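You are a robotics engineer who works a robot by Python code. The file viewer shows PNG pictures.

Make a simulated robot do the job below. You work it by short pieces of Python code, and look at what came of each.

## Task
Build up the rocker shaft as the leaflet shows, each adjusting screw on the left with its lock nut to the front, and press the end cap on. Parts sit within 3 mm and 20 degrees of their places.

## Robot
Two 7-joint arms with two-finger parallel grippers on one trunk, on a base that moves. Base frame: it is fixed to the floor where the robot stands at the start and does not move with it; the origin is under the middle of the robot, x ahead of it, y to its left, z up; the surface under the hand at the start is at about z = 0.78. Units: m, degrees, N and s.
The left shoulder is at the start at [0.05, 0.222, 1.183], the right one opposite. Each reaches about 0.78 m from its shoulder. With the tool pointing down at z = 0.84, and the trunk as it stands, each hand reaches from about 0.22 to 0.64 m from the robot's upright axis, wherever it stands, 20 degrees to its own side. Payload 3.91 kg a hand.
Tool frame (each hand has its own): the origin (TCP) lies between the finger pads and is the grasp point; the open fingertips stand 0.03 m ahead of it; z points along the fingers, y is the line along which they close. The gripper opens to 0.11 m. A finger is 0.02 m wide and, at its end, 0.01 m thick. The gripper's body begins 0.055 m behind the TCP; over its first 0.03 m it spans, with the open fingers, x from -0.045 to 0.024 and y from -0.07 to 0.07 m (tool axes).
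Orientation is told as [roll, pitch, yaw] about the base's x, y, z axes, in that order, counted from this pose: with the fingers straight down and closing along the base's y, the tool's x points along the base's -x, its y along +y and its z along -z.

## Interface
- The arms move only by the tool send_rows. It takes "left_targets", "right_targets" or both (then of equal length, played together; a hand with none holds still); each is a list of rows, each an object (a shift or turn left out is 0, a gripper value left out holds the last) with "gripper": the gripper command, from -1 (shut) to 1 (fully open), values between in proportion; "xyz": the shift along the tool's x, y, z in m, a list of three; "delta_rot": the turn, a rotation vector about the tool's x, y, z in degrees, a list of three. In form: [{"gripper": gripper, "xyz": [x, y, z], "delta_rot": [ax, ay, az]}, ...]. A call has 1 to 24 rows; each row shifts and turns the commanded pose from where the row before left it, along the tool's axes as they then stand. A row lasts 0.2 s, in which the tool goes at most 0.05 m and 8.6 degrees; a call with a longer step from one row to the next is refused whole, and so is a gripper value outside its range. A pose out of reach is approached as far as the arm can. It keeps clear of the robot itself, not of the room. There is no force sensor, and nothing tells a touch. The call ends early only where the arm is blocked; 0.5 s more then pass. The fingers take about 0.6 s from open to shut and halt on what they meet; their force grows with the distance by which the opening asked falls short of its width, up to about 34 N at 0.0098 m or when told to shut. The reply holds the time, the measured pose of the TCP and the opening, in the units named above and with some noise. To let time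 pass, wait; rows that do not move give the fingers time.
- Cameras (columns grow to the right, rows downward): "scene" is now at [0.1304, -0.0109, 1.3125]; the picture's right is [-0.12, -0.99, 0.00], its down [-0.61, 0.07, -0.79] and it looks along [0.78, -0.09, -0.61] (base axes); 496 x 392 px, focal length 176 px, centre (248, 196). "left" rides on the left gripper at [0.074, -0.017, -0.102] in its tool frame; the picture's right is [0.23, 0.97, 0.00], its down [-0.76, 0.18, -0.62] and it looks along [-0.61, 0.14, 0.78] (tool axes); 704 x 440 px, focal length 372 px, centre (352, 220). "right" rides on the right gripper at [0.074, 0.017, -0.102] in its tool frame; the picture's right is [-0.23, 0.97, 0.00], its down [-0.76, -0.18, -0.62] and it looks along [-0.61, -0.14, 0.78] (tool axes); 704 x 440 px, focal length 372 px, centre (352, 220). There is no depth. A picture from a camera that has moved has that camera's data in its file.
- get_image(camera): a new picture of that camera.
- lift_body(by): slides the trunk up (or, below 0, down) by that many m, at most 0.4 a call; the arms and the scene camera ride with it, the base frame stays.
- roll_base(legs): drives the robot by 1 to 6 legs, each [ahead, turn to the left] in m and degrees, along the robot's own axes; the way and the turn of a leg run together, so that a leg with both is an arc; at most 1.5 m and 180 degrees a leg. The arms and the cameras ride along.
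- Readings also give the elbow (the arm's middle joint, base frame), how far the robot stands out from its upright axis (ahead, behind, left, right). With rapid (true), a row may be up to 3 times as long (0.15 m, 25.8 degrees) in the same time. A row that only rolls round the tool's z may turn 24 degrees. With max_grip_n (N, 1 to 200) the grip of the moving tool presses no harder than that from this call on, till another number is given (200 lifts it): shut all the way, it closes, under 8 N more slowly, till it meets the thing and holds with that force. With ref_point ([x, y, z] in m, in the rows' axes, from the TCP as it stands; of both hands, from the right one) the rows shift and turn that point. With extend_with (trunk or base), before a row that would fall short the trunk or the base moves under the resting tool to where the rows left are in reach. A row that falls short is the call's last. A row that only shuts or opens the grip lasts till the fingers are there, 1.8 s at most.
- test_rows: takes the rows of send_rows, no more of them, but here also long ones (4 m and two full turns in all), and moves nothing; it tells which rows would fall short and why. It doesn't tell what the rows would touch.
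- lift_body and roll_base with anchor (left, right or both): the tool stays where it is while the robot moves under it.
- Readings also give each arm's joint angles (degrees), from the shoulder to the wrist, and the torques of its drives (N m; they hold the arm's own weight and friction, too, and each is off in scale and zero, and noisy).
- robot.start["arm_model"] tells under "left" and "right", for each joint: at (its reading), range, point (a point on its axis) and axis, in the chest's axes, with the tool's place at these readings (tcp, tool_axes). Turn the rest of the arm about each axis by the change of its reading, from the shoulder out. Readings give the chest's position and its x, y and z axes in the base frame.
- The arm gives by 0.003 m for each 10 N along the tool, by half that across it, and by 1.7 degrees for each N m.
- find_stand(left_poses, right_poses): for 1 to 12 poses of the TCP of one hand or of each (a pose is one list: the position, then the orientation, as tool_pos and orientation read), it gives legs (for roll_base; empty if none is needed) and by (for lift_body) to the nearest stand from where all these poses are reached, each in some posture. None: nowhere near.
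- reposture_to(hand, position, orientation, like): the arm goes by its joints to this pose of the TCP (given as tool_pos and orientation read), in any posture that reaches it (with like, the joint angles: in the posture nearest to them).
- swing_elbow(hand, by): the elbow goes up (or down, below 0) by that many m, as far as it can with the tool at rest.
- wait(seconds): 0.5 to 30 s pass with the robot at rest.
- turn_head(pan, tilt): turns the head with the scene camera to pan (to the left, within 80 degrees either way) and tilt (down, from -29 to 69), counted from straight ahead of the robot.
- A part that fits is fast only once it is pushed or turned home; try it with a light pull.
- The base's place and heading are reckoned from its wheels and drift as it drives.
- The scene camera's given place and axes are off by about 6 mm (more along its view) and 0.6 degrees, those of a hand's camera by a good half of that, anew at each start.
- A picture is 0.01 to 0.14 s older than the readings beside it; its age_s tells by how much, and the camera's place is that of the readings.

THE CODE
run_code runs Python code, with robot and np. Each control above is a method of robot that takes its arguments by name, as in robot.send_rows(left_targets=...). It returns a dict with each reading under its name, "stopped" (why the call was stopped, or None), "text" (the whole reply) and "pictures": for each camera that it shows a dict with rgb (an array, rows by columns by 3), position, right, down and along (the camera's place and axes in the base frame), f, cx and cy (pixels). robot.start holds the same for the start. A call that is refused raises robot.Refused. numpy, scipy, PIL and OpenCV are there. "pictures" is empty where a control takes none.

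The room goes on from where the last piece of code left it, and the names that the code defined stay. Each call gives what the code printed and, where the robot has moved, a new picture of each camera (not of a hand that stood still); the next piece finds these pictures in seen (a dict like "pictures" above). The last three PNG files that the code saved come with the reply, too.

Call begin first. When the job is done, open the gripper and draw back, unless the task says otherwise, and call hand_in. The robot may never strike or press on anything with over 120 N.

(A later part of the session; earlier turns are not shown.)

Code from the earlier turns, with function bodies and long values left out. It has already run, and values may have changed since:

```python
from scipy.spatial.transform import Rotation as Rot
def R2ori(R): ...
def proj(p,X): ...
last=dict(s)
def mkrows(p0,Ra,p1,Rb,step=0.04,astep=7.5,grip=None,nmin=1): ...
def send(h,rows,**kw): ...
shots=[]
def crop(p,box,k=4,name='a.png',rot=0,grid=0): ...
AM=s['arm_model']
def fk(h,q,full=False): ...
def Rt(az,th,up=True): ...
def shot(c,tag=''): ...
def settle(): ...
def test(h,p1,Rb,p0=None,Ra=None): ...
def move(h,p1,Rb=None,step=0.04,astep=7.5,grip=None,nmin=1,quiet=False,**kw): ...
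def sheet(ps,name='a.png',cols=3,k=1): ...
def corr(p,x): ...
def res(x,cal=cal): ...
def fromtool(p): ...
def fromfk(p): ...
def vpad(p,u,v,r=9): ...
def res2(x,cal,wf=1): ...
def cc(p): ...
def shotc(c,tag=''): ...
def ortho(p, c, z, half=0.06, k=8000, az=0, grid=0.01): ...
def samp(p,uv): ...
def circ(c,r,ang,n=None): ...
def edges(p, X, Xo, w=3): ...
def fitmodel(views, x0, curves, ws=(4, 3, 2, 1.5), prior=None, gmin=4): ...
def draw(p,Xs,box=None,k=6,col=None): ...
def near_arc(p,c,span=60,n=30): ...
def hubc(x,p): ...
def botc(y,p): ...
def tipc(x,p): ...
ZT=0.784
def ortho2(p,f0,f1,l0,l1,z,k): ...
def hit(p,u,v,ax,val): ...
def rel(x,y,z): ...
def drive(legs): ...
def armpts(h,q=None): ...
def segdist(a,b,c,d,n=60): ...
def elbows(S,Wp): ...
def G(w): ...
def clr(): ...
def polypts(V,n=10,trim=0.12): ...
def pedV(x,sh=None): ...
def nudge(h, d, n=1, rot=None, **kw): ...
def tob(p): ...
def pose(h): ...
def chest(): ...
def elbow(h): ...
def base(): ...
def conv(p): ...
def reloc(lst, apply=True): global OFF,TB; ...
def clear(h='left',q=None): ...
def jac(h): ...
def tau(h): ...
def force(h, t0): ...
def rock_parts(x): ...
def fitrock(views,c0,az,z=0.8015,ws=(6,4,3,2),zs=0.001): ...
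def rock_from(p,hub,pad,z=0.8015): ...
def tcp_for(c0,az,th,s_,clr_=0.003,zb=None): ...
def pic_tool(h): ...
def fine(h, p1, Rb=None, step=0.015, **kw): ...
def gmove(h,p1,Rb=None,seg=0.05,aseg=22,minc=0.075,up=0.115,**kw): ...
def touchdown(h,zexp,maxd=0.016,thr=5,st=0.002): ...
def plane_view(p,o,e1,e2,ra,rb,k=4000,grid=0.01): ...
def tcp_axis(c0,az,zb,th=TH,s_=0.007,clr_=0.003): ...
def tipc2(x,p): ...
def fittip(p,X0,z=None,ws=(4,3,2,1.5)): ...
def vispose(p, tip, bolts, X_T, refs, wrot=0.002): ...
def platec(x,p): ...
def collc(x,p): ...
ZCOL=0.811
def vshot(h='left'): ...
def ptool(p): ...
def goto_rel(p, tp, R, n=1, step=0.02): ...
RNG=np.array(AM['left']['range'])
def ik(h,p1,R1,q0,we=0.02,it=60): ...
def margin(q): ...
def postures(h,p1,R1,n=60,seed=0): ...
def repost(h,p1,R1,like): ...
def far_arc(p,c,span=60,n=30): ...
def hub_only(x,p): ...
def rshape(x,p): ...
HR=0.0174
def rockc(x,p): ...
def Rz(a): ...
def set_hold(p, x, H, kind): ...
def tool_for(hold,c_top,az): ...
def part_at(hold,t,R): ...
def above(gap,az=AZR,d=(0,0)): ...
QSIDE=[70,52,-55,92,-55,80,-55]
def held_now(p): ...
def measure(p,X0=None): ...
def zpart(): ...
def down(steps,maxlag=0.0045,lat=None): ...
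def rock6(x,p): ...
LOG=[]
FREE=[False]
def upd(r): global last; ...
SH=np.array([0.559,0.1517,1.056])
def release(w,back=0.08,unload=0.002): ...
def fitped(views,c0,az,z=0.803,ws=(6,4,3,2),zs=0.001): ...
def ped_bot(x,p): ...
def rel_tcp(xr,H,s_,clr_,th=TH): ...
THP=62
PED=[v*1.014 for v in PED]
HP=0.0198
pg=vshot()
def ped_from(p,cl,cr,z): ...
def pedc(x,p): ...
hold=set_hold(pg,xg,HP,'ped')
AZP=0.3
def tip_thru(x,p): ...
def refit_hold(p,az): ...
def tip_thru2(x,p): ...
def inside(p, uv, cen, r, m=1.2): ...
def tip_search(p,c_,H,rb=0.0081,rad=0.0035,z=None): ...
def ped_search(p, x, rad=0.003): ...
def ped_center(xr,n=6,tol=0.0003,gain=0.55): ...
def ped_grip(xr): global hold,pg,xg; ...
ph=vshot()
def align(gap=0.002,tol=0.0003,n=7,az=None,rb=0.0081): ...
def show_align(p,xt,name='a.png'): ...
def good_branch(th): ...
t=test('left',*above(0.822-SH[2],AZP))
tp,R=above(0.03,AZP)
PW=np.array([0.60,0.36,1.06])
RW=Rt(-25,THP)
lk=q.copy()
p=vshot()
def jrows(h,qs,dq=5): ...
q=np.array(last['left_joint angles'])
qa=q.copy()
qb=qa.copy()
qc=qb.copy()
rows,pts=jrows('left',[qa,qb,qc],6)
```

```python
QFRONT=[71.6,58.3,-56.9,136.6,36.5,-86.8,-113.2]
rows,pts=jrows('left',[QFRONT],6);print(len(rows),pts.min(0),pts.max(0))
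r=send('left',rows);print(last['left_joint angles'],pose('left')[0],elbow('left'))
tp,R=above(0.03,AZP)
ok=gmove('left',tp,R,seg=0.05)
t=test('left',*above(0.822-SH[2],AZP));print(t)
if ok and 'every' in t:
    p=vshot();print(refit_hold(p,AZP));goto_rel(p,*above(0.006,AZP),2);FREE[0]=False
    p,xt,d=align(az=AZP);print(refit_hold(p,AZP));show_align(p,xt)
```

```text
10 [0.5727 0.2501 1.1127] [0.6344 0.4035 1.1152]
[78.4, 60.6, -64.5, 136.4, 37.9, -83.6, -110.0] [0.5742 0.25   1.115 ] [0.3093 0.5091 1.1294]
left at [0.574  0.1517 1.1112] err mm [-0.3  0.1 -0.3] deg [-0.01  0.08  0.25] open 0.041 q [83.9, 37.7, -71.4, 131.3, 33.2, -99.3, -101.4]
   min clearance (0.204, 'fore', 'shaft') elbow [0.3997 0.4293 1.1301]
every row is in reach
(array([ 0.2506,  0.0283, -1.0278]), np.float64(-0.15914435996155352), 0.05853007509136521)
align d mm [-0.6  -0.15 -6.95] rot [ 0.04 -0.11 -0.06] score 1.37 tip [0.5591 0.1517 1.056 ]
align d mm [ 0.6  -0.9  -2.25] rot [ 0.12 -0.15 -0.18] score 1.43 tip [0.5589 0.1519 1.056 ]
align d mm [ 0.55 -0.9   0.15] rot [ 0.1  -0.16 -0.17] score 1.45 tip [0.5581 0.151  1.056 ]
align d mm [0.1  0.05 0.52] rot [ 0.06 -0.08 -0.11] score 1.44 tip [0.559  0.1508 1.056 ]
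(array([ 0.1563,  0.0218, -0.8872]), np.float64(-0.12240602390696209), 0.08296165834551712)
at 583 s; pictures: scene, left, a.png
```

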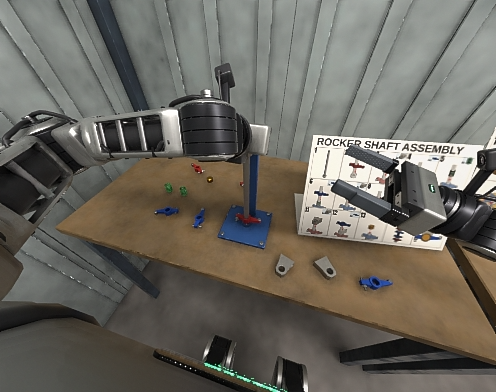

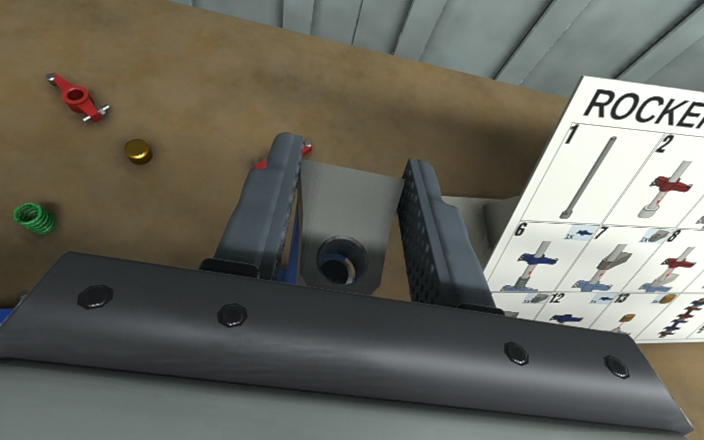

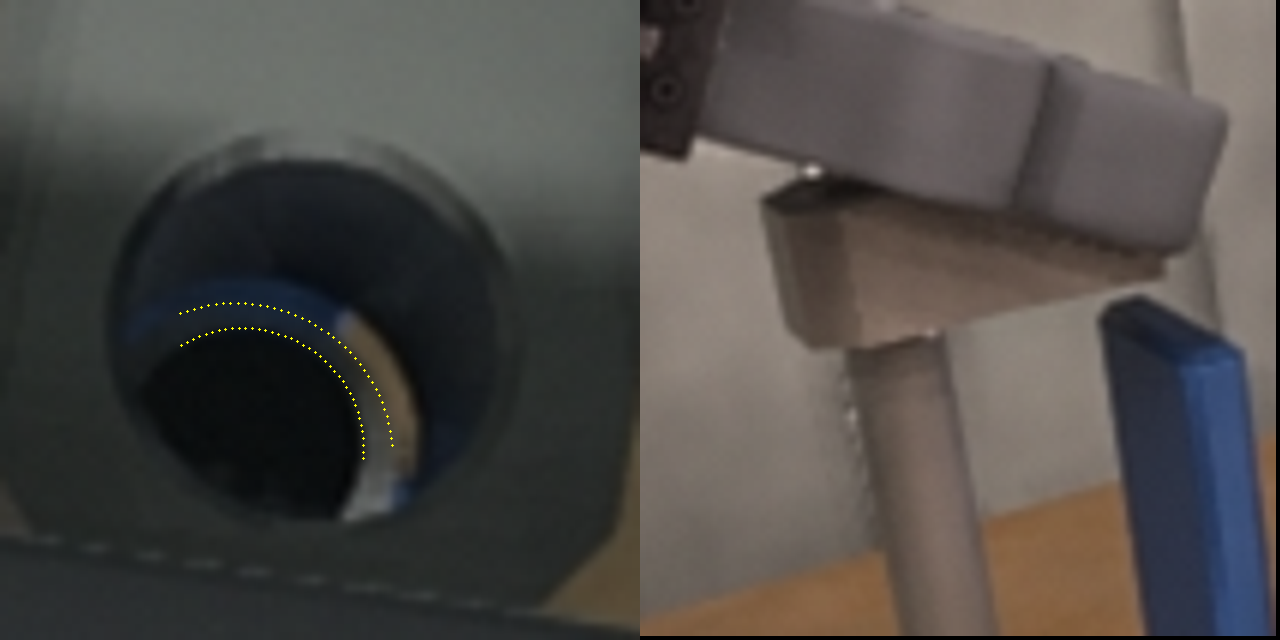

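```python
def ped6(x,p):
    # x: shift of the part (part axes) and pitch, yaw (x10 rad) about the foot's middle
    c_,Rp_=held_now(p);piv=np.array([PED[0],0,-0.008]);Rl=Rot.from_rotvec([0,x[3]*10,x[4]*10]).as_matrix()
    def T(X): return c_+((X-piv)@Rl.T+piv+x[:3])@Rp_.T
    cam=(p['position']-c_)@Rp_;a0=np.arctan2(cam[1],cam[0]);fa=a0+np.pi+np.radians(np.linspace(-55,55,30));fb=a0+np.pi+np.radians(np.linspace(-50,50,30))
    pp=polypts(pedV([0,0,0,0],PED),14);O=np.zeros(3)
    cv_=[pp[i] for i in(0,1,5,6,7)]+[(circ(O-[0,0,0.0008],0.0081,fa),circ(O,0.02,fa)),(circ(O-[0,0,HP-0.0008],0.0081,fb),circ(O-[0,0,HP],0.02,fb))]
    return [(T(a),T(b)) for a,b in cv_]
def ped_tilt(p,x0=np.zeros(5),ws=(2,1.5,1.2)):
    y,e=fitmodel([p],x0,ped6,ws=ws,prior=lambda y:y[:3]/0.0003*1.0,gmin=2);return y,e
for q in[pg,ph]+[cc(q) for q in shots if q['cam']=='left'][-14:]:
    y,e=ped_tilt(q);print(q['id'],np.round(y[:3]*1000,2),'pitch %.2f yaw %.2f'%tuple(np.degrees(y[3:]*10)),'e %.2f'%e)
draw(q,[k[0] for k in ped6(y,q)],(280,140,420,300),7).save('a.png')
```

```text
134 [0.04 0.   0.  ] pitch -0.13 yaw 0.04 e 0.10
135 [ 0.01 -0.01 -0.04] pitch 0.09 yaw 0.04 e 0.07
133 [-0.04  0.08  0.11] pitch -0.10 yaw 0.11 e 0.07
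134 [0.04 0.   0.  ] pitch -0.13 yaw 0.04 e 0.10
135 [ 0.01 -0.01 -0.04] pitch 0.09 yaw 0.04 e 0.07
136 [ 0.15 -0.06 -0.14] pitch -0.29 yaw -0.03 e 0.09
137 [ 0.13 -0.03 -0.1 ] pitch -0.34 yaw 0.06 e 0.11
138 [ 0.16 -0.04 -0.16] pitch -0.35 yaw 0.09 e 0.12
139 [ 0.16 -0.02 -0.14] pitch -0.37 yaw 0.07 e 0.08
140 [ 0.16 -0.03 -0.12] pitch -0.41 yaw 0.08 e 0.11
142 [ 0.15 -0.02 -0.82] pitch -0.05 yaw -0.08 e 0.09
143 [ 0.24 -0.08 -0.96] pitch -0.07 yaw -0.15 e 0.10
144 [ 0.19 -0.04 -0.86] pitch -0.13 yaw -0.08 e 0.09
145 [ 0.23 -0.07 -0.89] pitch -0.23 yaw -0.11 e 0.12
146 [ 0.21 -0.08 -0.88] pitch -0.22 yaw -0.12 e 0.11
147 [ 0.19 -0.04 -0.81] pitch -0.20 yaw -0.05 e 0.10
at 583 s; pictures: a.png
```

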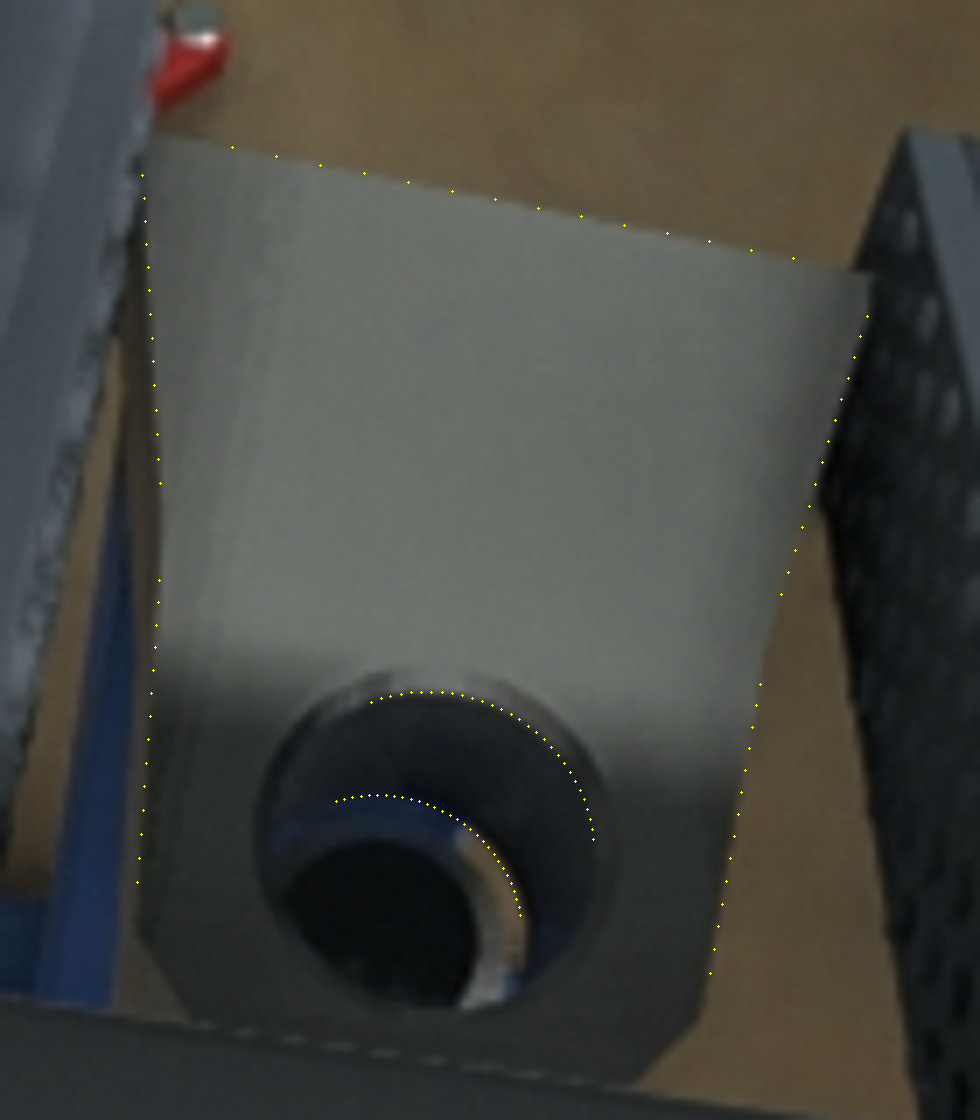

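```python
hold['t']=hold['t']+hold['R']@y[:3]
def down_ped(steps,maxlag=0.0035,maxp=1.6):
    c0_,_=zpart();t0=tau('left');cmd=0;y=np.zeros(5)
    for st in steps:
        nudge('left',[0,0,-st],max(1,int(round(st/0.004))));cmd+=st;c_,Rp_=zpart();lag=cmd-(c0_[2]-c_[2]);q=shotc('left');y,e=ped_tilt(q,y)
        print('  bottom %.4f lag %.1f'%(c_[2]-hold['H'],lag*1000),'xy',np.round((c_-SH)[:2]*1000,1),'F',np.round(force('left',t0),1),last['left_opening'],'slip',np.round(y[:3]*1000,1),'pitch %.1f yaw %.1f'%tuple(np.degrees(y[3:]*10)))
        if lag>maxlag or abs(np.degrees(y[3]*10))>maxp: return False
    return True
ok=down_ped([0.0015]*6);print(ok)
p=vshot();pr=shotc('right')
sheet([crop(p,(270,120,430,300),4,None),crop(pr,(340,90,460,210),6,None)],'a.png',2)
```

```text
bottom 1.0546 lag -0.6 xy [0.3 0.3] F [-0.5  1.1  1.1] 0.041 slip [ 0. -0. -0.] pitch -0.2 yaw -0.1
  bottom 1.0530 lag -0.7 xy [0.3 0. ] F [ 0.5 -0.8  0.6] 0.041 slip [ 0. -0. -0.] pitch -0.3 yaw -0.1
  bottom 1.0516 lag -0.6 xy [0.1 0. ] F [ 0.1 -1.2  0.7] 0.041 slip [ 0. -0. -0.] pitch -0.3 yaw -0.1
  bottom 1.0491 lag -1.6 xy [0.9 0.3] F [ 1.7 -1.1  0.2] 0.041 slip [ 0.1 -0.  -0. ] pitch -0.4 yaw -0.1
  bottom 1.0476 lag -1.6 xy [ 0.4 -0.3] F [ 0.8 -1.   0.5] 0.041 slip [ 0. -0. -0.] pitch -0.3 yaw -0.1
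  bottom 1.0470 lag -0.8 xy [ 0.1 -0.6] F [ 0.8 -0.7  1.4] 0.041 slip [-0.  -0.  -0.1] pitch -0.1 yaw -0.2
True
at 586 s; pictures: scene, left, a.png
```

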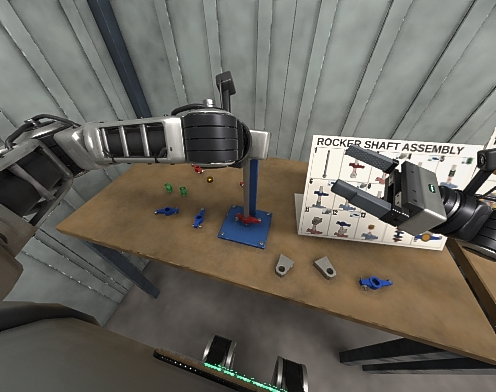

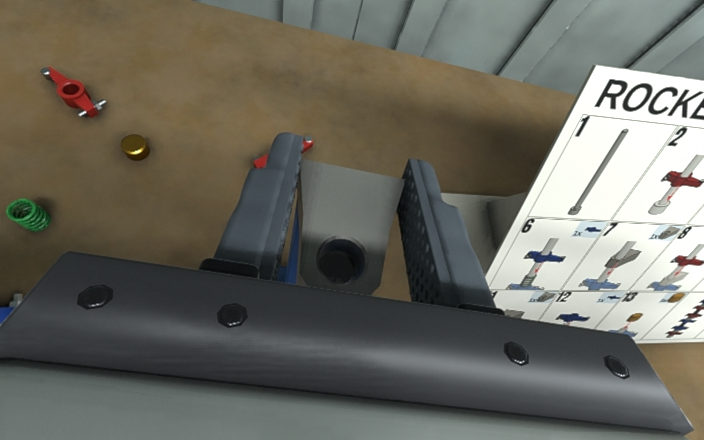

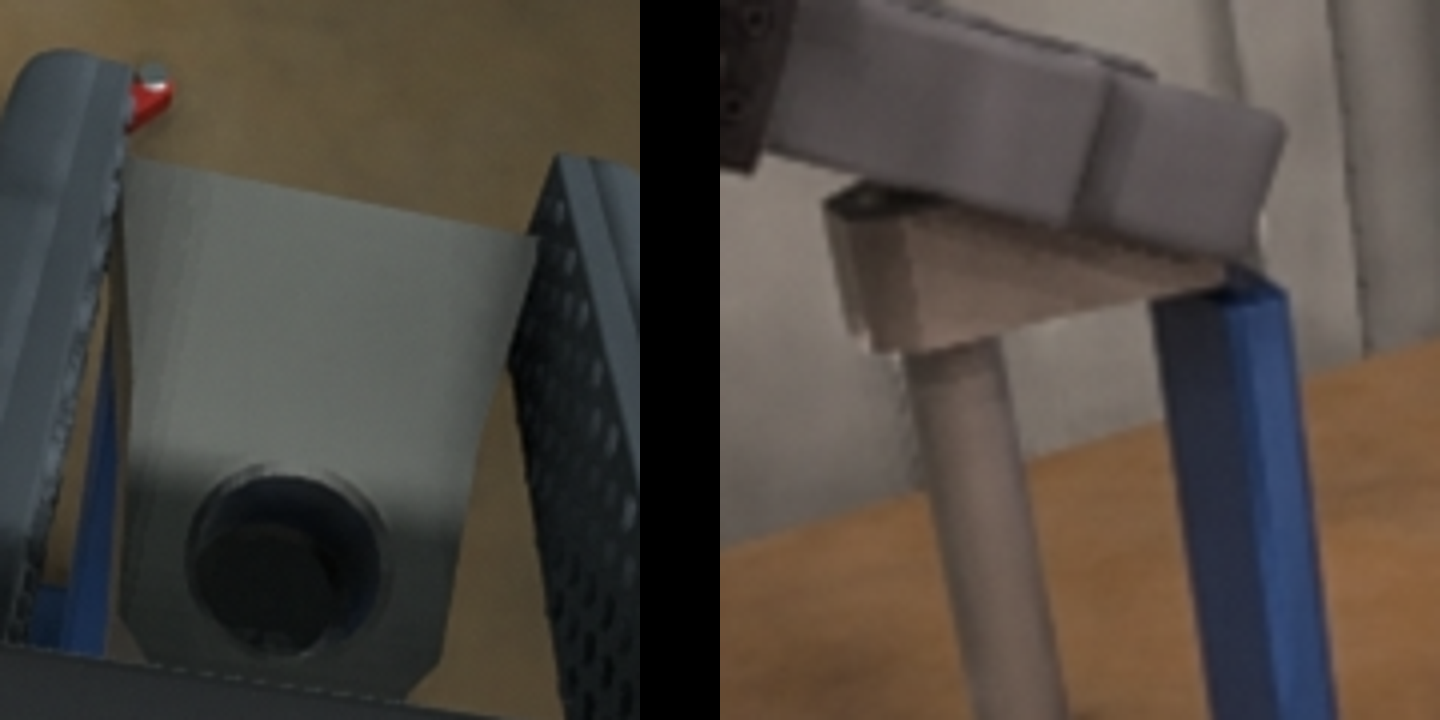

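```python
ok=down_ped([0.0015]*8+[0.003]*5,maxp=2.5);print(ok)
p=vshot();pr=shotc('right')
sheet([crop(p,(270,100,430,300),4,None),crop(pr,(340,90,470,220),6,None)],'a.png',2)
```

```text
bottom 1.0451 lag -0.0 xy [ 0.5 -0. ] F [ 0.1 -0.5  1. ] 0.041 slip [ 0. -0. -0.] pitch -0.2 yaw -0.1
  bottom 1.0438 lag 0.2 xy [ 0.  -0.4] F [ 1.1 -1.1  0.2] 0.041 slip [ 0. -0. -0.] pitch -0.2 yaw -0.1
  bottom 1.0429 lag 0.8 xy [0.6 1.1] F [ 0.6 -1.   0.7] 0.041 slip [ 0. -0. -0.] pitch -0.3 yaw -0.2
  bottom 1.0402 lag -0.4 xy [-0.3  0. ] F [ 0.6 -0.8  0.8] 0.041 slip [ 0. -0. -0.] pitch -0.3 yaw -0.2
  bottom 1.0396 lag 0.5 xy [0.  0.1] F [ 1.7 -1.3  0. ] 0.041 slip [ 0. -0. -0.] pitch -0.2 yaw -0.1
  bottom 1.0387 lag 1.1 xy [-0.1 -1.2] F [ 1.  -0.9  0.4] 0.041 slip [ 0. -0. -0.] pitch -0.2 yaw -0.1
  bottom 1.0371 lag 1.0 xy [ 1.  -0.3] F [ 1.6 -1.2  0.1] 0.041 slip [ 0. -0. -0.] pitch -0.3 yaw -0.2
  bottom 1.0360 lag 1.4 xy [-0.1 -0.6] F [0.3 0.1 0.9] 0.041 slip [ 0. -0. -0.] pitch -0.2 yaw -0.2
  bottom 1.0329 lag 1.3 xy [-0.4 -0.8] F [ 0.8 -1.1  0.5] 0.041 slip [-0.  -0.1 -0.2] pitch 0.6 yaw -0.4
  bottom 1.0296 lag 1.0 xy [-0.3 -0.3] F [ 0.5 -0.5  0.5] 0.041 slip [ 0. -0.  0.] pitch -0.6 yaw -0.1
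  bottom 1.0271 lag 1.5 xy [-0.5  0.1] F [ 1.7 -1.3  0. ] 0.041 slip [ 0.1 -0.   0.1] pitch -0.9 yaw -0.1
  bottom 1.0226 lag -0.0 xy [-1.1 -0. ] F [ 3.  -0.6  0.4] 0.041 slip [ 0.  -0.   0.1] pitch -1.1 yaw -0.1
  bottom 1.0211 lag 1.5 xy [-0.6 -0.4] F [ 2.8 -1.2  0. ] 0.041 slip [ 0.1 -0.   0.1] pitch -1.2 yaw -0.1
True
at 594 s; pictures: scene, left, a.png
```

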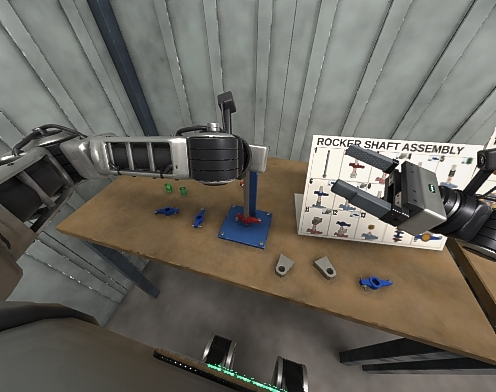

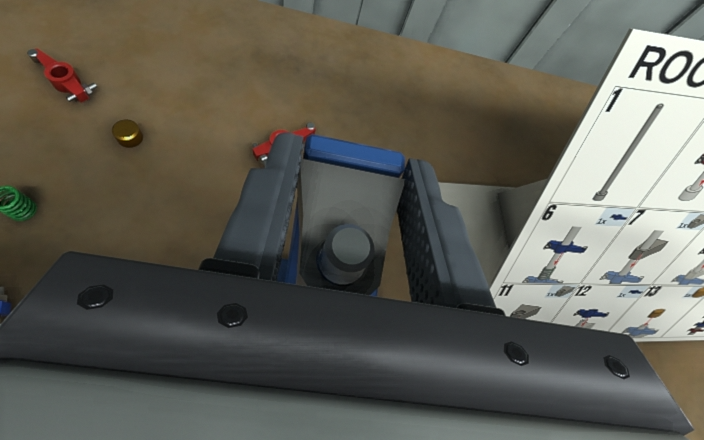

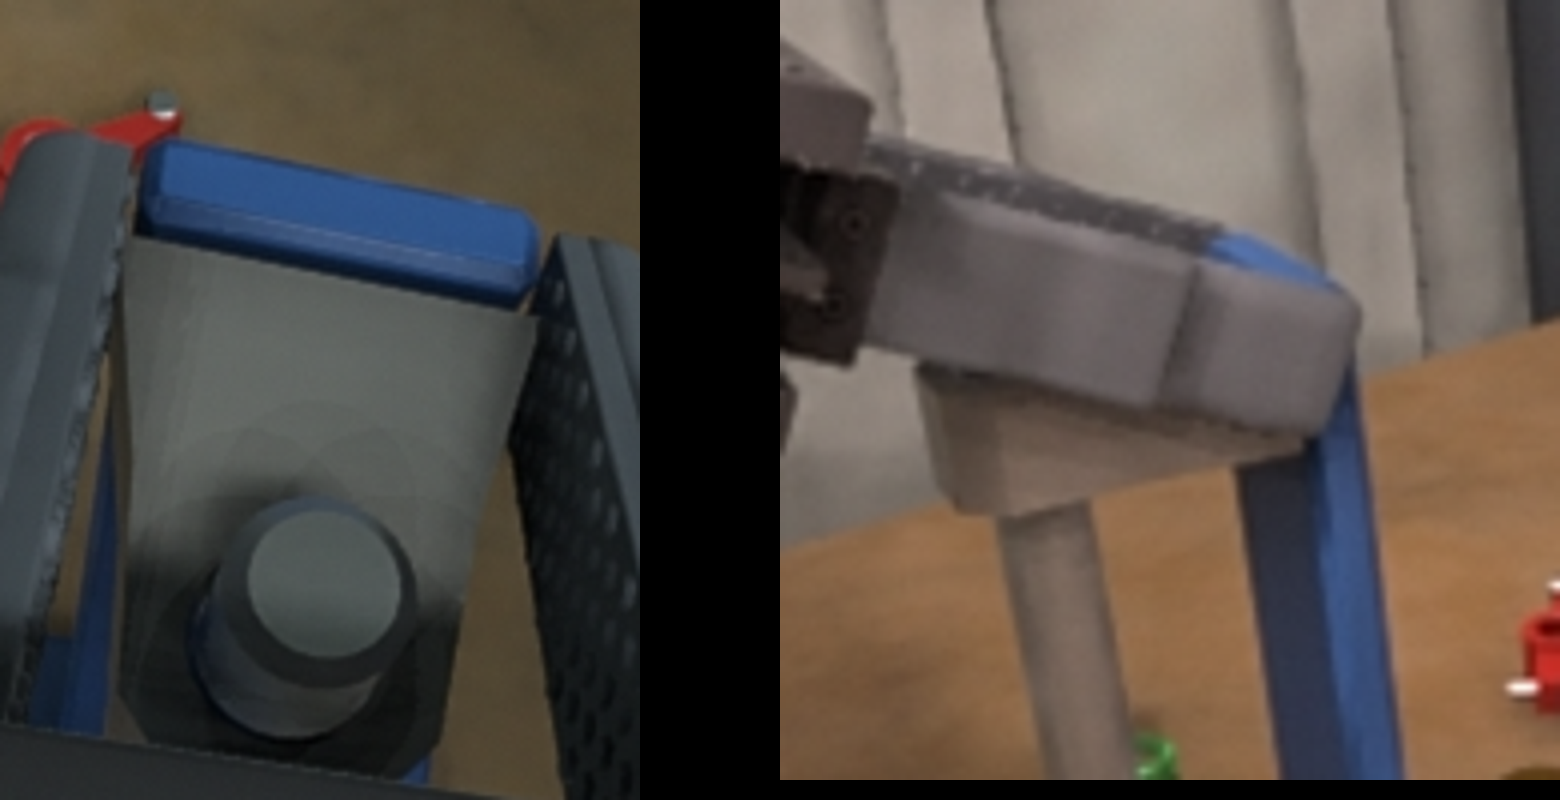

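```python
def regr(q,dq):
    m=AM['left'];R=np.eye(3);t=np.zeros(3);Rs=[];pts=[];axs=[]
    for i in range(7):
        a=np.array(m['axis'][i]);a=a/np.linalg.norm(a);c0=np.array(m['point'][i]);pts.append(R@c0+t);axs.append(R@a)
        Ri=Rot.from_rotvec(a*np.radians(q[i]-m['at'][i])).as_matrix();t=t+R@(c0-Ri@c0);R=R@Ri;Rs.append(R.copy())
    Y=np.zeros((7,28+14));g=np.array([0,0,9.81])
    for j in range(7):
        w=np.cross(g,axs[j])
        for i in range(j,7):
            Y[j,4*i]=w@(pts[i]-pts[j]);Y[j,4*i+1:4*i+4]=0.1*w@Rs[i]
        Y[j,28+j]=1;Y[j,35+j]=np.tanh(dq[j]/0.5)
    return Y
def fitgrav():
    global GM,GS
    D=[(regr(q,q-qp),t) for f,q,qp,t in LOG if f];Y=np.array([d[0] for d in D]);T_=np.array([d[1] for d in D]);sc=np.ones(7)
    for it in range(6):
        W=1/np.array([.3,.3,.25,.2,.08,.08,.05]);Aa=(Y*sc[None,:,None]*W[None,:,None]).reshape(-1,42);b=(T_*W).ravel()
        GM=np.linalg.solve(Aa.T@Aa+0.05*np.eye(42),Aa.T@b);P_=Y@GM
        sc=np.array([(P_[:,j]@T_[:,j]+5)/(P_[:,j]@P_[:,j]+5) for j in range(7)])
    GS=sc;print(len(D),'rms',np.std(T_-P_*sc,0),'scale',sc,'fric',GM[35:])
def fabs_():
    f,q,qp,t=LOG[-1];r=t/GS-regr(q,q-qp)@GM;W=1/np.array([.3,.3,.25,.2,.1,.1,.1]);J=jac('left')[:3]
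    return -np.linalg.lstsq(J.T*W[:,None],r*W,rcond=None)[0]
fitgrav()
def slide(zb_to,st=0.012,maxlag=0.005,kf=0.00008,ped=False):
    # go down the shaft, giving way to side loads
    Ff=np.zeros(3)
    while True:
        c0_,_=zpart();rem=c0_[2]-hold['H']-zb_to
        if rem<0.002: return True
        s_=min(st,rem);lat=np.clip(kf*Ff[:2],-0.0004,0.0004)
        nudge('left',[*lat,-s_],max(1,int(round(s_/0.004))));c_,Rp_=zpart();lag=s_-(c0_[2]-c_[2]);F=fabs_();Ff=F*(np.abs(F)>2)
        msg=''
        if ped: q=shotc('left');y,e=ped_tilt(q);msg='slip %s pitch %.1f'%(np.round(y[:3]*1000,1),np.degrees(y[3]*10))
        print('  bottom %.4f lag %.1f'%(c_[2]-hold['H'],lag*1000),'xy',np.round((c_-SH)[:2]*1000,1),'F',np.round(F,1),last['left_opening'],msg)
        if lag>maxlag or F[2]>14 or np.linalg.norm(F[:2])>20: return False
print(fabs_())
ok=slide(0.93,0.009,ped=True);print(ok,last['left_joint angles'],clear())
p=vshot();pr=shotc('right')
```

```text
91 rms [0.3139 0.3505 0.1933 0.1808 0.0608 0.0574 0.0379] scale [0.9909 1.0298 0.998  0.9819 0.9807 0.9845 0.9999] fric [-0.0712 -0.1484 -0.1104 -0.1001 -0.0418 -0.0401 -0.0115]
[ 0.5348 -0.157  -0.189 ]
  bottom 1.0116 lag -0.4 xy [-0.4 -0.2] F [-0.2 -0.2 -0. ] 0.041 slip [ 0.1 -0.   0.1] pitch -1.3
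  bottom 1.0024 lag -0.2 xy [-0.2  0. ] F [-1.4  0.2  0.9] 0.041 slip [ 0.1 -0.1  0.1] pitch -0.9
  bottom 0.9932 lag -0.2 xy [-0.8 -0. ] F [-0.4 -0.2  0.4] 0.041 slip [ 0.1 -0.   0.1] pitch -1.1
  bottom 0.9843 lag 0.2 xy [-0.6 -0.2] F [-1.5  0.1  0.9] 0.041 slip [ 0.2 -0.   0. ] pitch -1.4
  bottom 0.9742 lag -1.1 xy [-0.7 -0.8] F [-1.2 -0.   0.6] 0.041 slip [ 0.2 -0.   0. ] pitch -1.3
  bottom 0.9656 lag 0.4 xy [-0.4 -0.7] F [-0.4 -0.1  0.1] 0.041 slip [0.1 0.  0. ] pitch -1.0
  bottom 0.9565 lag -0.2 xy [-0.5  0.4] F [0.1 2.8 1.8] 0.041 slip [0.1 0.  0. ] pitch -1.2
  bottom 0.9470 lag -0.4 xy [-0.1 -0.5] F [-0.8  0.9  0.9] 0.041 slip [0.2 0.  0. ] pitch -1.1
  bottom 0.9384 lag 0.3 xy [-0.8 -0.2] F [-0.6  0.2  0.9] 0.041 slip [0.1 0.  0. ] pitch -1.0
  bottom 0.9300 lag 0.0 xy [-0.8  0. ] F [-0.6  0.4  0.4] 0.041 slip [ 0.2 -0.   0. ] pitch -1.1
True [66.0, 40.0, -88.3, 128.6, 5.4, -88.1, -91.8] (0.152, 'fore', 'shaft')
at 601 s; pictures: scene, left
```

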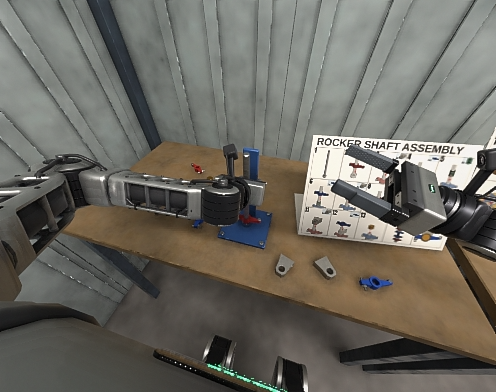

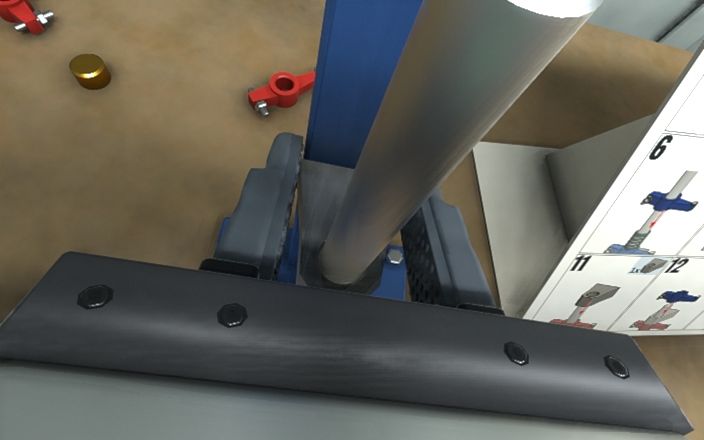

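```python
def seat(zexp,st=0.0015,thr=3.5,over=0.005):
    for i in range(14):
        nudge('left',[0,0,-st]);c_,_=zpart();F=fabs_();zb=c_[2]-hold['H'];print('  seat: bottom %.4f (%.1f mm over)'%(zb,(zb-zexp)*1000),np.round(F,1))
        if F[2]>thr: return zb
        if zb<zexp-over: return None
    return None
ZS=ZCOL+HR
ok=slide(ZS+0.005,0.012,ped=True);print(ok,last['left_joint angles'],clear(),elbow('left'))
if ok: zs=seat(ZS);print(zs)
p=vshot();pr=shotc('right')
```

```text
bottom 0.9186 lag 0.4 xy [-0.3  0.5] F [-0.2  0.7  1.3] 0.041 slip [ 0.1 -0.   0. ] pitch -0.9
  bottom 0.9078 lag 1.2 xy [-0.8  0.3] F [-1.1  0.8  0.6] 0.041 slip [0.2 0.  0. ] pitch -1.2
  bottom 0.8946 lag -1.2 xy [0.3 0.2] F [-1.2  0.9  0.8] 0.041 slip [ 0.2 -0.   0. ] pitch -1.2
  bottom 0.8833 lag 0.7 xy [-0.9 -0.1] F [ 2.2 -1.2  0.6] 0.041 slip [0.1 0.  0. ] pitch -0.9
  bottom 0.8702 lag -1.0 xy [0.2 0.7] F [-0.4  0.5  0.5] 0.041 slip [ 0.1 -0.   0. ] pitch -1.0
  bottom 0.8587 lag 0.5 xy [-0.4  0.6] F [-1.1  0.4  0.8] 0.041 slip [ 0.1 -0.   0. ] pitch -1.0
  bottom 0.8467 lag 0.0 xy [-0.1 -0.1] F [-0.2  0.2  0.5] 0.041 slip [ 0.1 -0.   0. ] pitch -1.0
  bottom 0.8353 lag 0.6 xy [-0.2 -0.6] F [-0.7  0.7  0.9] 0.041 slip [0.1 0.  0. ] pitch -0.8
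True [56.2, 38.0, -95.2, 118.1, -8.9, -80.1, -84.9] (0.152, 'fore', 'shaft') [0.3569 0.4304 1.01  ]
  seat: bottom 0.8339 (5.5 mm over) [-0.5  0.5  0.7]
  seat: bottom 0.8322 (3.8 mm over) [-1.   0.7  0.9]
  seat: bottom 0.8315 (3.1 mm over) [-1.1  0.6  1. ]
  seat: bottom 0.8289 (0.5 mm over) [0.  0.2 0.8]
  seat: bottom 0.8289 (0.5 mm over) [-1.4  0.7  3. ]
  seat: bottom 0.8288 (0.4 mm over) [-2.   1.4  7.3]
0.8288178464488836
at 612 s; pictures: scene, left
```

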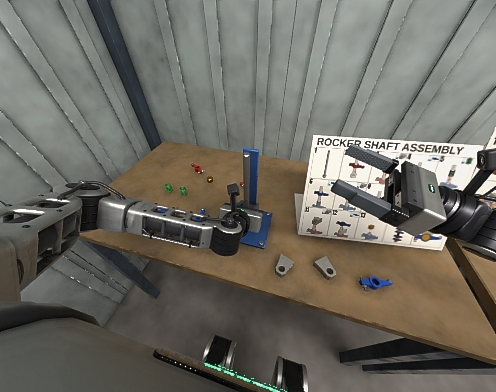

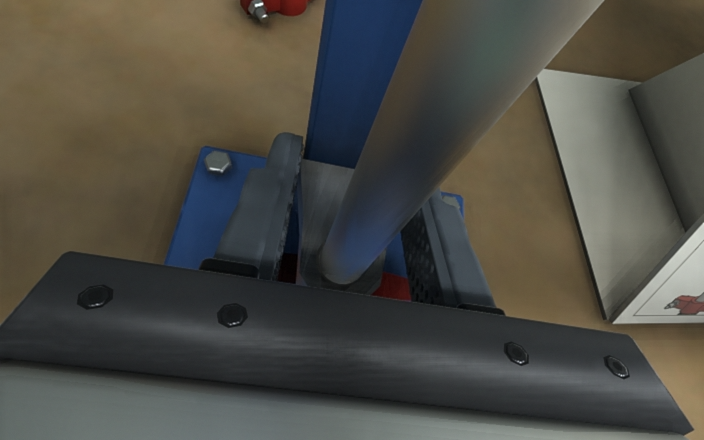

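```python
release(0.052,0.08)
p=vshot();print(last['left_joint angles'],pose('left')[0]);crop(p,(230,60,470,280),4,'a.png')
t_,R=pose('left')
ok=gmove('left',t_+[-0.005,0.08,0.02],R,seg=0.05)
c0=np.array([0.537,0.311,0.8]);tp,Rg=tcp_axis(c0,5,ZT)
ok=ok and gmove('left',tp+[0,0,0.07],Rg,seg=0.05);p=vshot();print(proj(p,c0),test('left',tp,Rg))
```

```text
open 0.0517
[54.7, 40.2, -95.7, 133.8, -10.8, -93.6, -86.8] [0.5077 0.1503 0.8996]
left at [0.5047 0.2303 0.92  ] err mm [1.9 0.1 0.4] deg [-0.1   0.1  -0.08] open 0.0517 q [56.8, 60.4, -95.4, 141.0, -9.9, -80.4, -86.1]
   min clearance (0.226, 'fore', 'shaft') elbow [0.2894 0.5105 1.0622]
left at [0.5217 0.3109 0.8846] err mm [0.6 1.3 0.7] deg [ 0.14 -0.09 -0.11] open 0.0517 q [59.4, 72.7, -93.1, 133.8, 7.2, -64.2, -90.2]
   min clearance (0.233, 'fore', 'shaft') elbow [0.2419 0.5369 1.0966]
[332.366  216.6539] every row is in reach
at 619 s; pictures: scene, left, a.png
```

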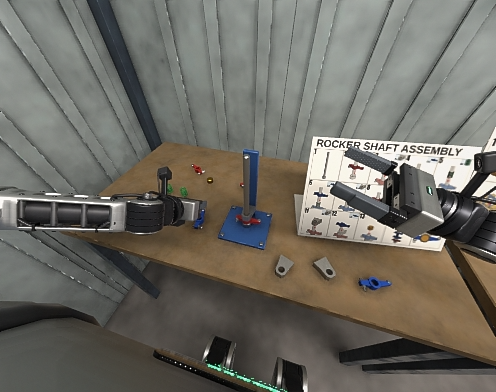

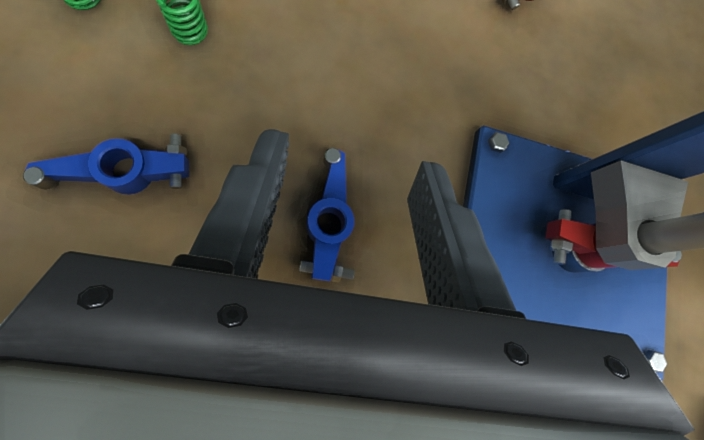

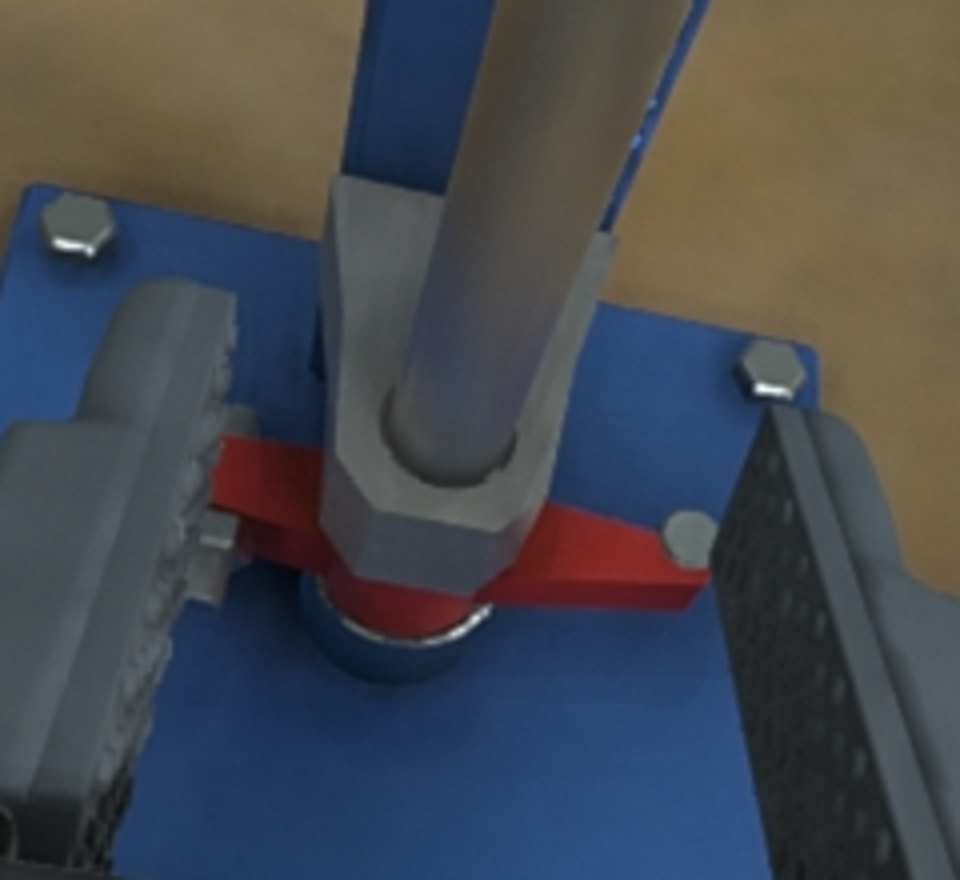

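```python
import inspect
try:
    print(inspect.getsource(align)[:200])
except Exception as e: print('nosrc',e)
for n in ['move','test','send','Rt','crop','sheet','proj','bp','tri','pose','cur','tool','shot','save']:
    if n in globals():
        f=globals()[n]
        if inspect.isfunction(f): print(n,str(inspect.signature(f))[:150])
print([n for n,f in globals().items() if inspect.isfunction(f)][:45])
p=vshot()
h,az=rock_from(p,(331,219),(333,156))
print(h,az)
xr,e=fitrock([p],h,az,z=0.8)
print(xr,e)
r_=rockc(xr,p); print(type(r_),len(r_),[ (type(a), np.shape(a[0]) if isinstance(a,(tuple,list)) else np.shape(a)) for a in r_])
```

```text
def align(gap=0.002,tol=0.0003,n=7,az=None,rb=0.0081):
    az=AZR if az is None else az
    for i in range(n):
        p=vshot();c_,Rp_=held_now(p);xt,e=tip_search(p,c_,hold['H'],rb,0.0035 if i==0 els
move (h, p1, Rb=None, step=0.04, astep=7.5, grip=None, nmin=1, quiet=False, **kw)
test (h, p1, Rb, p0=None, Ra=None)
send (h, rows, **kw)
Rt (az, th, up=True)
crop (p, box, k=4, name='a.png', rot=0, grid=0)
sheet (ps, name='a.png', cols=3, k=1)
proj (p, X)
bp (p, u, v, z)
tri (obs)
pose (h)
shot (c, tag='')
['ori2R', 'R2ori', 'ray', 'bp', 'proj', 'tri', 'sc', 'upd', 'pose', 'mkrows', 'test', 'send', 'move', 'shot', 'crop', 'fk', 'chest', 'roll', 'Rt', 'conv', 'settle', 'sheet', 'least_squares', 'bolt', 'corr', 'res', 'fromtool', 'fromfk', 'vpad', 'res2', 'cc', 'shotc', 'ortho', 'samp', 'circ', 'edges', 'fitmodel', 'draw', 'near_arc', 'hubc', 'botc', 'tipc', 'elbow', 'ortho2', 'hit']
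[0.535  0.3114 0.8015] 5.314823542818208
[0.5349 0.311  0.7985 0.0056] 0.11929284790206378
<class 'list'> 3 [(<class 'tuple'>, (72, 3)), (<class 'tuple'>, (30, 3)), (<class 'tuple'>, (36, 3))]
at 620 s; pictures: scene
```

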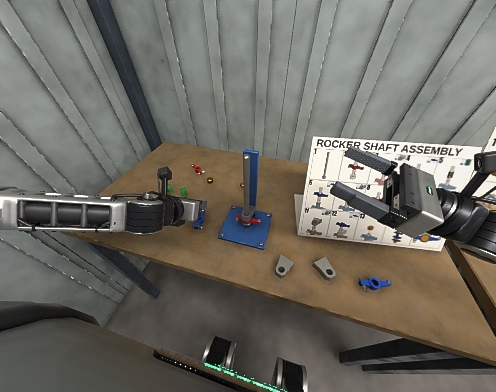

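```python
p=vshot()
xr,e=fitrock([p],xr[:3],xr[3]*1000,z=0.8); print(xr,e)
tp,Rg=tcp_axis(xr,xr[3]*1000,ZT)
goto_rel(p,tp+[0,0,.012],Rg)
p=vshot(); xr,e=fitrock([p],xr[:3],xr[3]*1000,z=0.8); print(xr,e, ptool(p)[0], tp)
draw(p,[k[0] for k in rockc(xr,p)]).save('a.png')
```

```text
[0.5348 0.311  0.7987 0.0057] 0.155588268374667
[0.5361 0.3106 0.7989 0.0057] 0.09360468416789867 [0.5206 0.3079 0.8265] [0.5189 0.3094 0.8139]
at 622 s; pictures: scene, left, a.png
```

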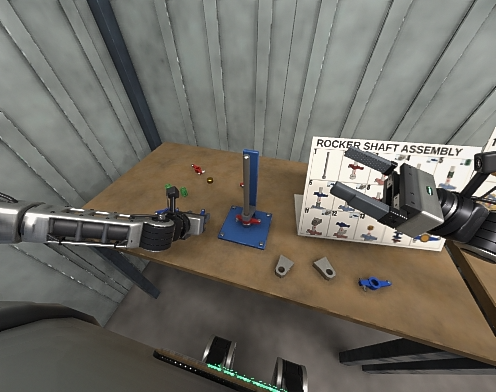

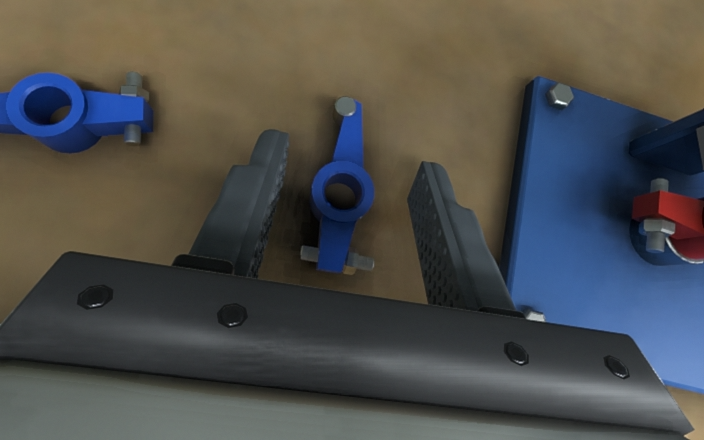

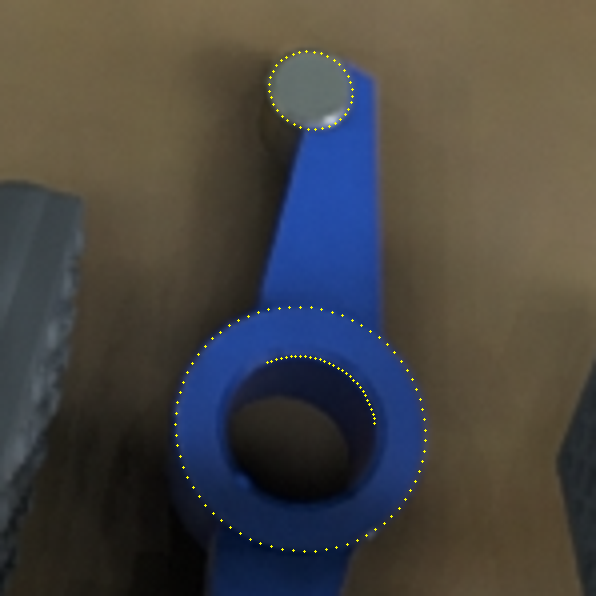

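```python
tp,Rg=tcp_axis(xr,xr[3]*1000,ZT)
goto_rel(p,tp,Rg,2)
p=vshot(); xr,e=fitrock([p],xr[:3],xr[3]*1000,z=0.8); tp,Rg=tcp_axis(xr,xr[3]*1000,ZT); d=tp-ptool(p)[0]; print(xr,e,'left to go mm',d*1000)
if np.linalg.norm(d)>0.001:
    goto_rel(p,ptool(p)[0]+0.7*d,Rg,1)
    p=vshot(); xr,e=fitrock([p],xr[:3],xr[3]*1000,z=0.8); tp,Rg=tcp_axis(xr,xr[3]*1000,ZT); d=tp-ptool(p)[0]; print(xr,e,'left to go mm',d*1000)
FREE[0]=False
send('left',[{'gripper':G(0.034)}]);send('left',[{'gripper':-1}],max_grip_n=15)
print(last['left_opening'])
pg=vshot();xg,e=fitrock([pg],xr[:3],xr[3]*1000,z=0.8,zs=1,ws=(3,2,1.5));print(xg,e)
hold=set_hold(pg,xg,HR,'rock');print(hold)
draw(pg,[k[0] for k in rockc(xg,pg)]).save('a.png')
```

```text
[0.535  0.3096 0.7992 0.0057] 0.08805107552023708 left to go mm [ 0.2795 -0.656   0.1544]
0.0269
[0.5351 0.3106 0.7989 0.0056] 0.07076896510290435
{'t': array([-0.001 , -0.0002,  0.0222]), 'R': array([[ 0.6427, -0.0026,  0.7661],
       [-0.0007, -1.    , -0.0029],
       [ 0.7661,  0.0014, -0.6427]]), 'H': 0.0174, 'kind': 'rock'}
at 625 s; pictures: scene, left, a.png
```

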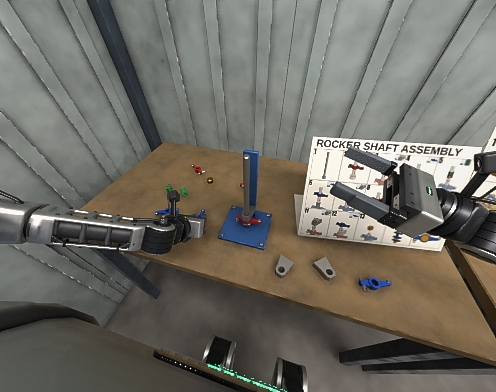

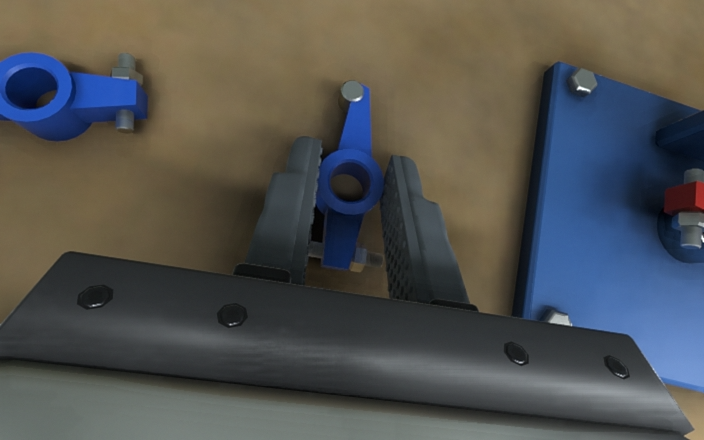

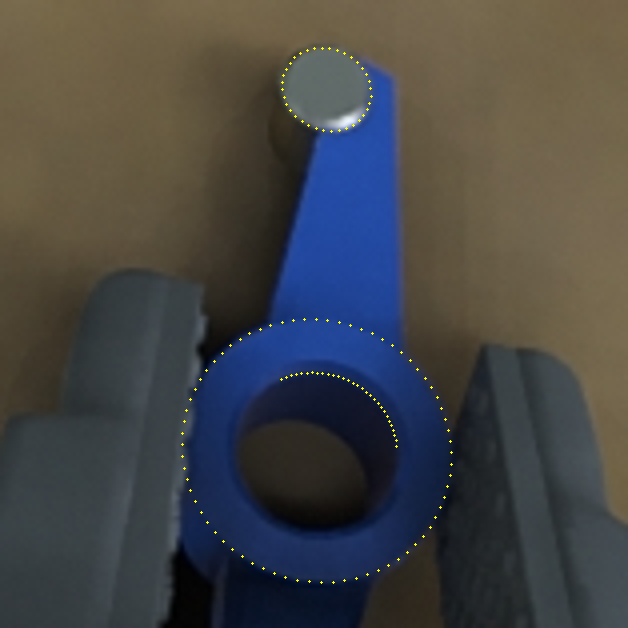

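```python
nudge('left',[0,0,0.02],3);FREE[0]=True;nudge('left',[0,0,0.06],2)
print(last['left_opening'],last['left_joint angles'],RNG.T,QSIDE)
tA,RA=above(0.035);print(tA,R2ori(RA))
for m in postures('left',tA+[0,0.1,0],RA,40)[:14]: print(m)
```

```text
0.0269 [61.1, 73.0, -93.3, 135.4, 8.8, -66.0, -90.4] [[ -66.  -23. -147.    2. -164. -115. -172.]
 [ 170.  147.  147.  144.  164.  115.  172.]] [70, 52, -55, 92, -55, 80, -55]
[0.5587 0.1681 1.1234] [-0.2575 50.0047 89.9657]
(27.96177172372829, array([ 124.,   61., -119.,   90.,  -27.,   73.,  -73.]), array([0.29, 0.51, 1.23]))
(23.51546751135126, array([ 71.,  57., -45.,  90., -58.,  91., -53.]), array([0.32, 0.5 , 1.11]))
(23.457938537577107, array([ 71.,  57., -44.,  90., 122., -92., 127.]), array([0.32, 0.5 , 1.11]))
(23.204340829897347, array([ 71.,  57., -44.,  90., -58.,  92., -53.]), array([0.32, 0.5 , 1.11]))
(22.54827339924806, array([ 70.,  56., -42.,  90., -59.,  92., -52.]), array([0.32, 0.5 , 1.11]))
(17.84407764986564, array([ 64.,  52., -33.,  90., -64.,  97., -50.]), array([0.33, 0.49, 1.09]))
(16.632743155373035, array([ 63.,  51., -30.,  90., 115., -98., 131.]), array([0.33, 0.49, 1.08]))
(12.7122883626636, array([ 134.,   57., -134.,   90.,  -19.,   70.,  -80.]), array([0.28, 0.5 , 1.26]))
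(11.696644168374988, array([  60.,   46.,  -22.,   90.,  110., -103.,  133.]), array([0.34, 0.47, 1.06]))
(6.620871392762382, array([ -31.,  140.,   13.,   90.,   10.,   68., -102.]), array([0.29, 0.45, 1.34]))
(2.3404770546118527, array([ -30.,  145.,    8.,   90.,   16.,   69., -107.]), array([0.29, 0.43, 1.35]))
(1.2024767548521709, array([ 140.,   53., -146.,   90.,  -11.,   69.,  -86.]), array([0.28, 0.49, 1.29]))
(0.0, array([ 56.,  35.,  -8.,  90., -81., 115., -44.]), array([0.36, 0.43, 1.03]))
(0.0, array([  56.,   35.,   -8.,   90.,  100., -115.,  136.]), array([0.36, 0.43, 1.03]))
at 627 s; pictures: scene, left
```

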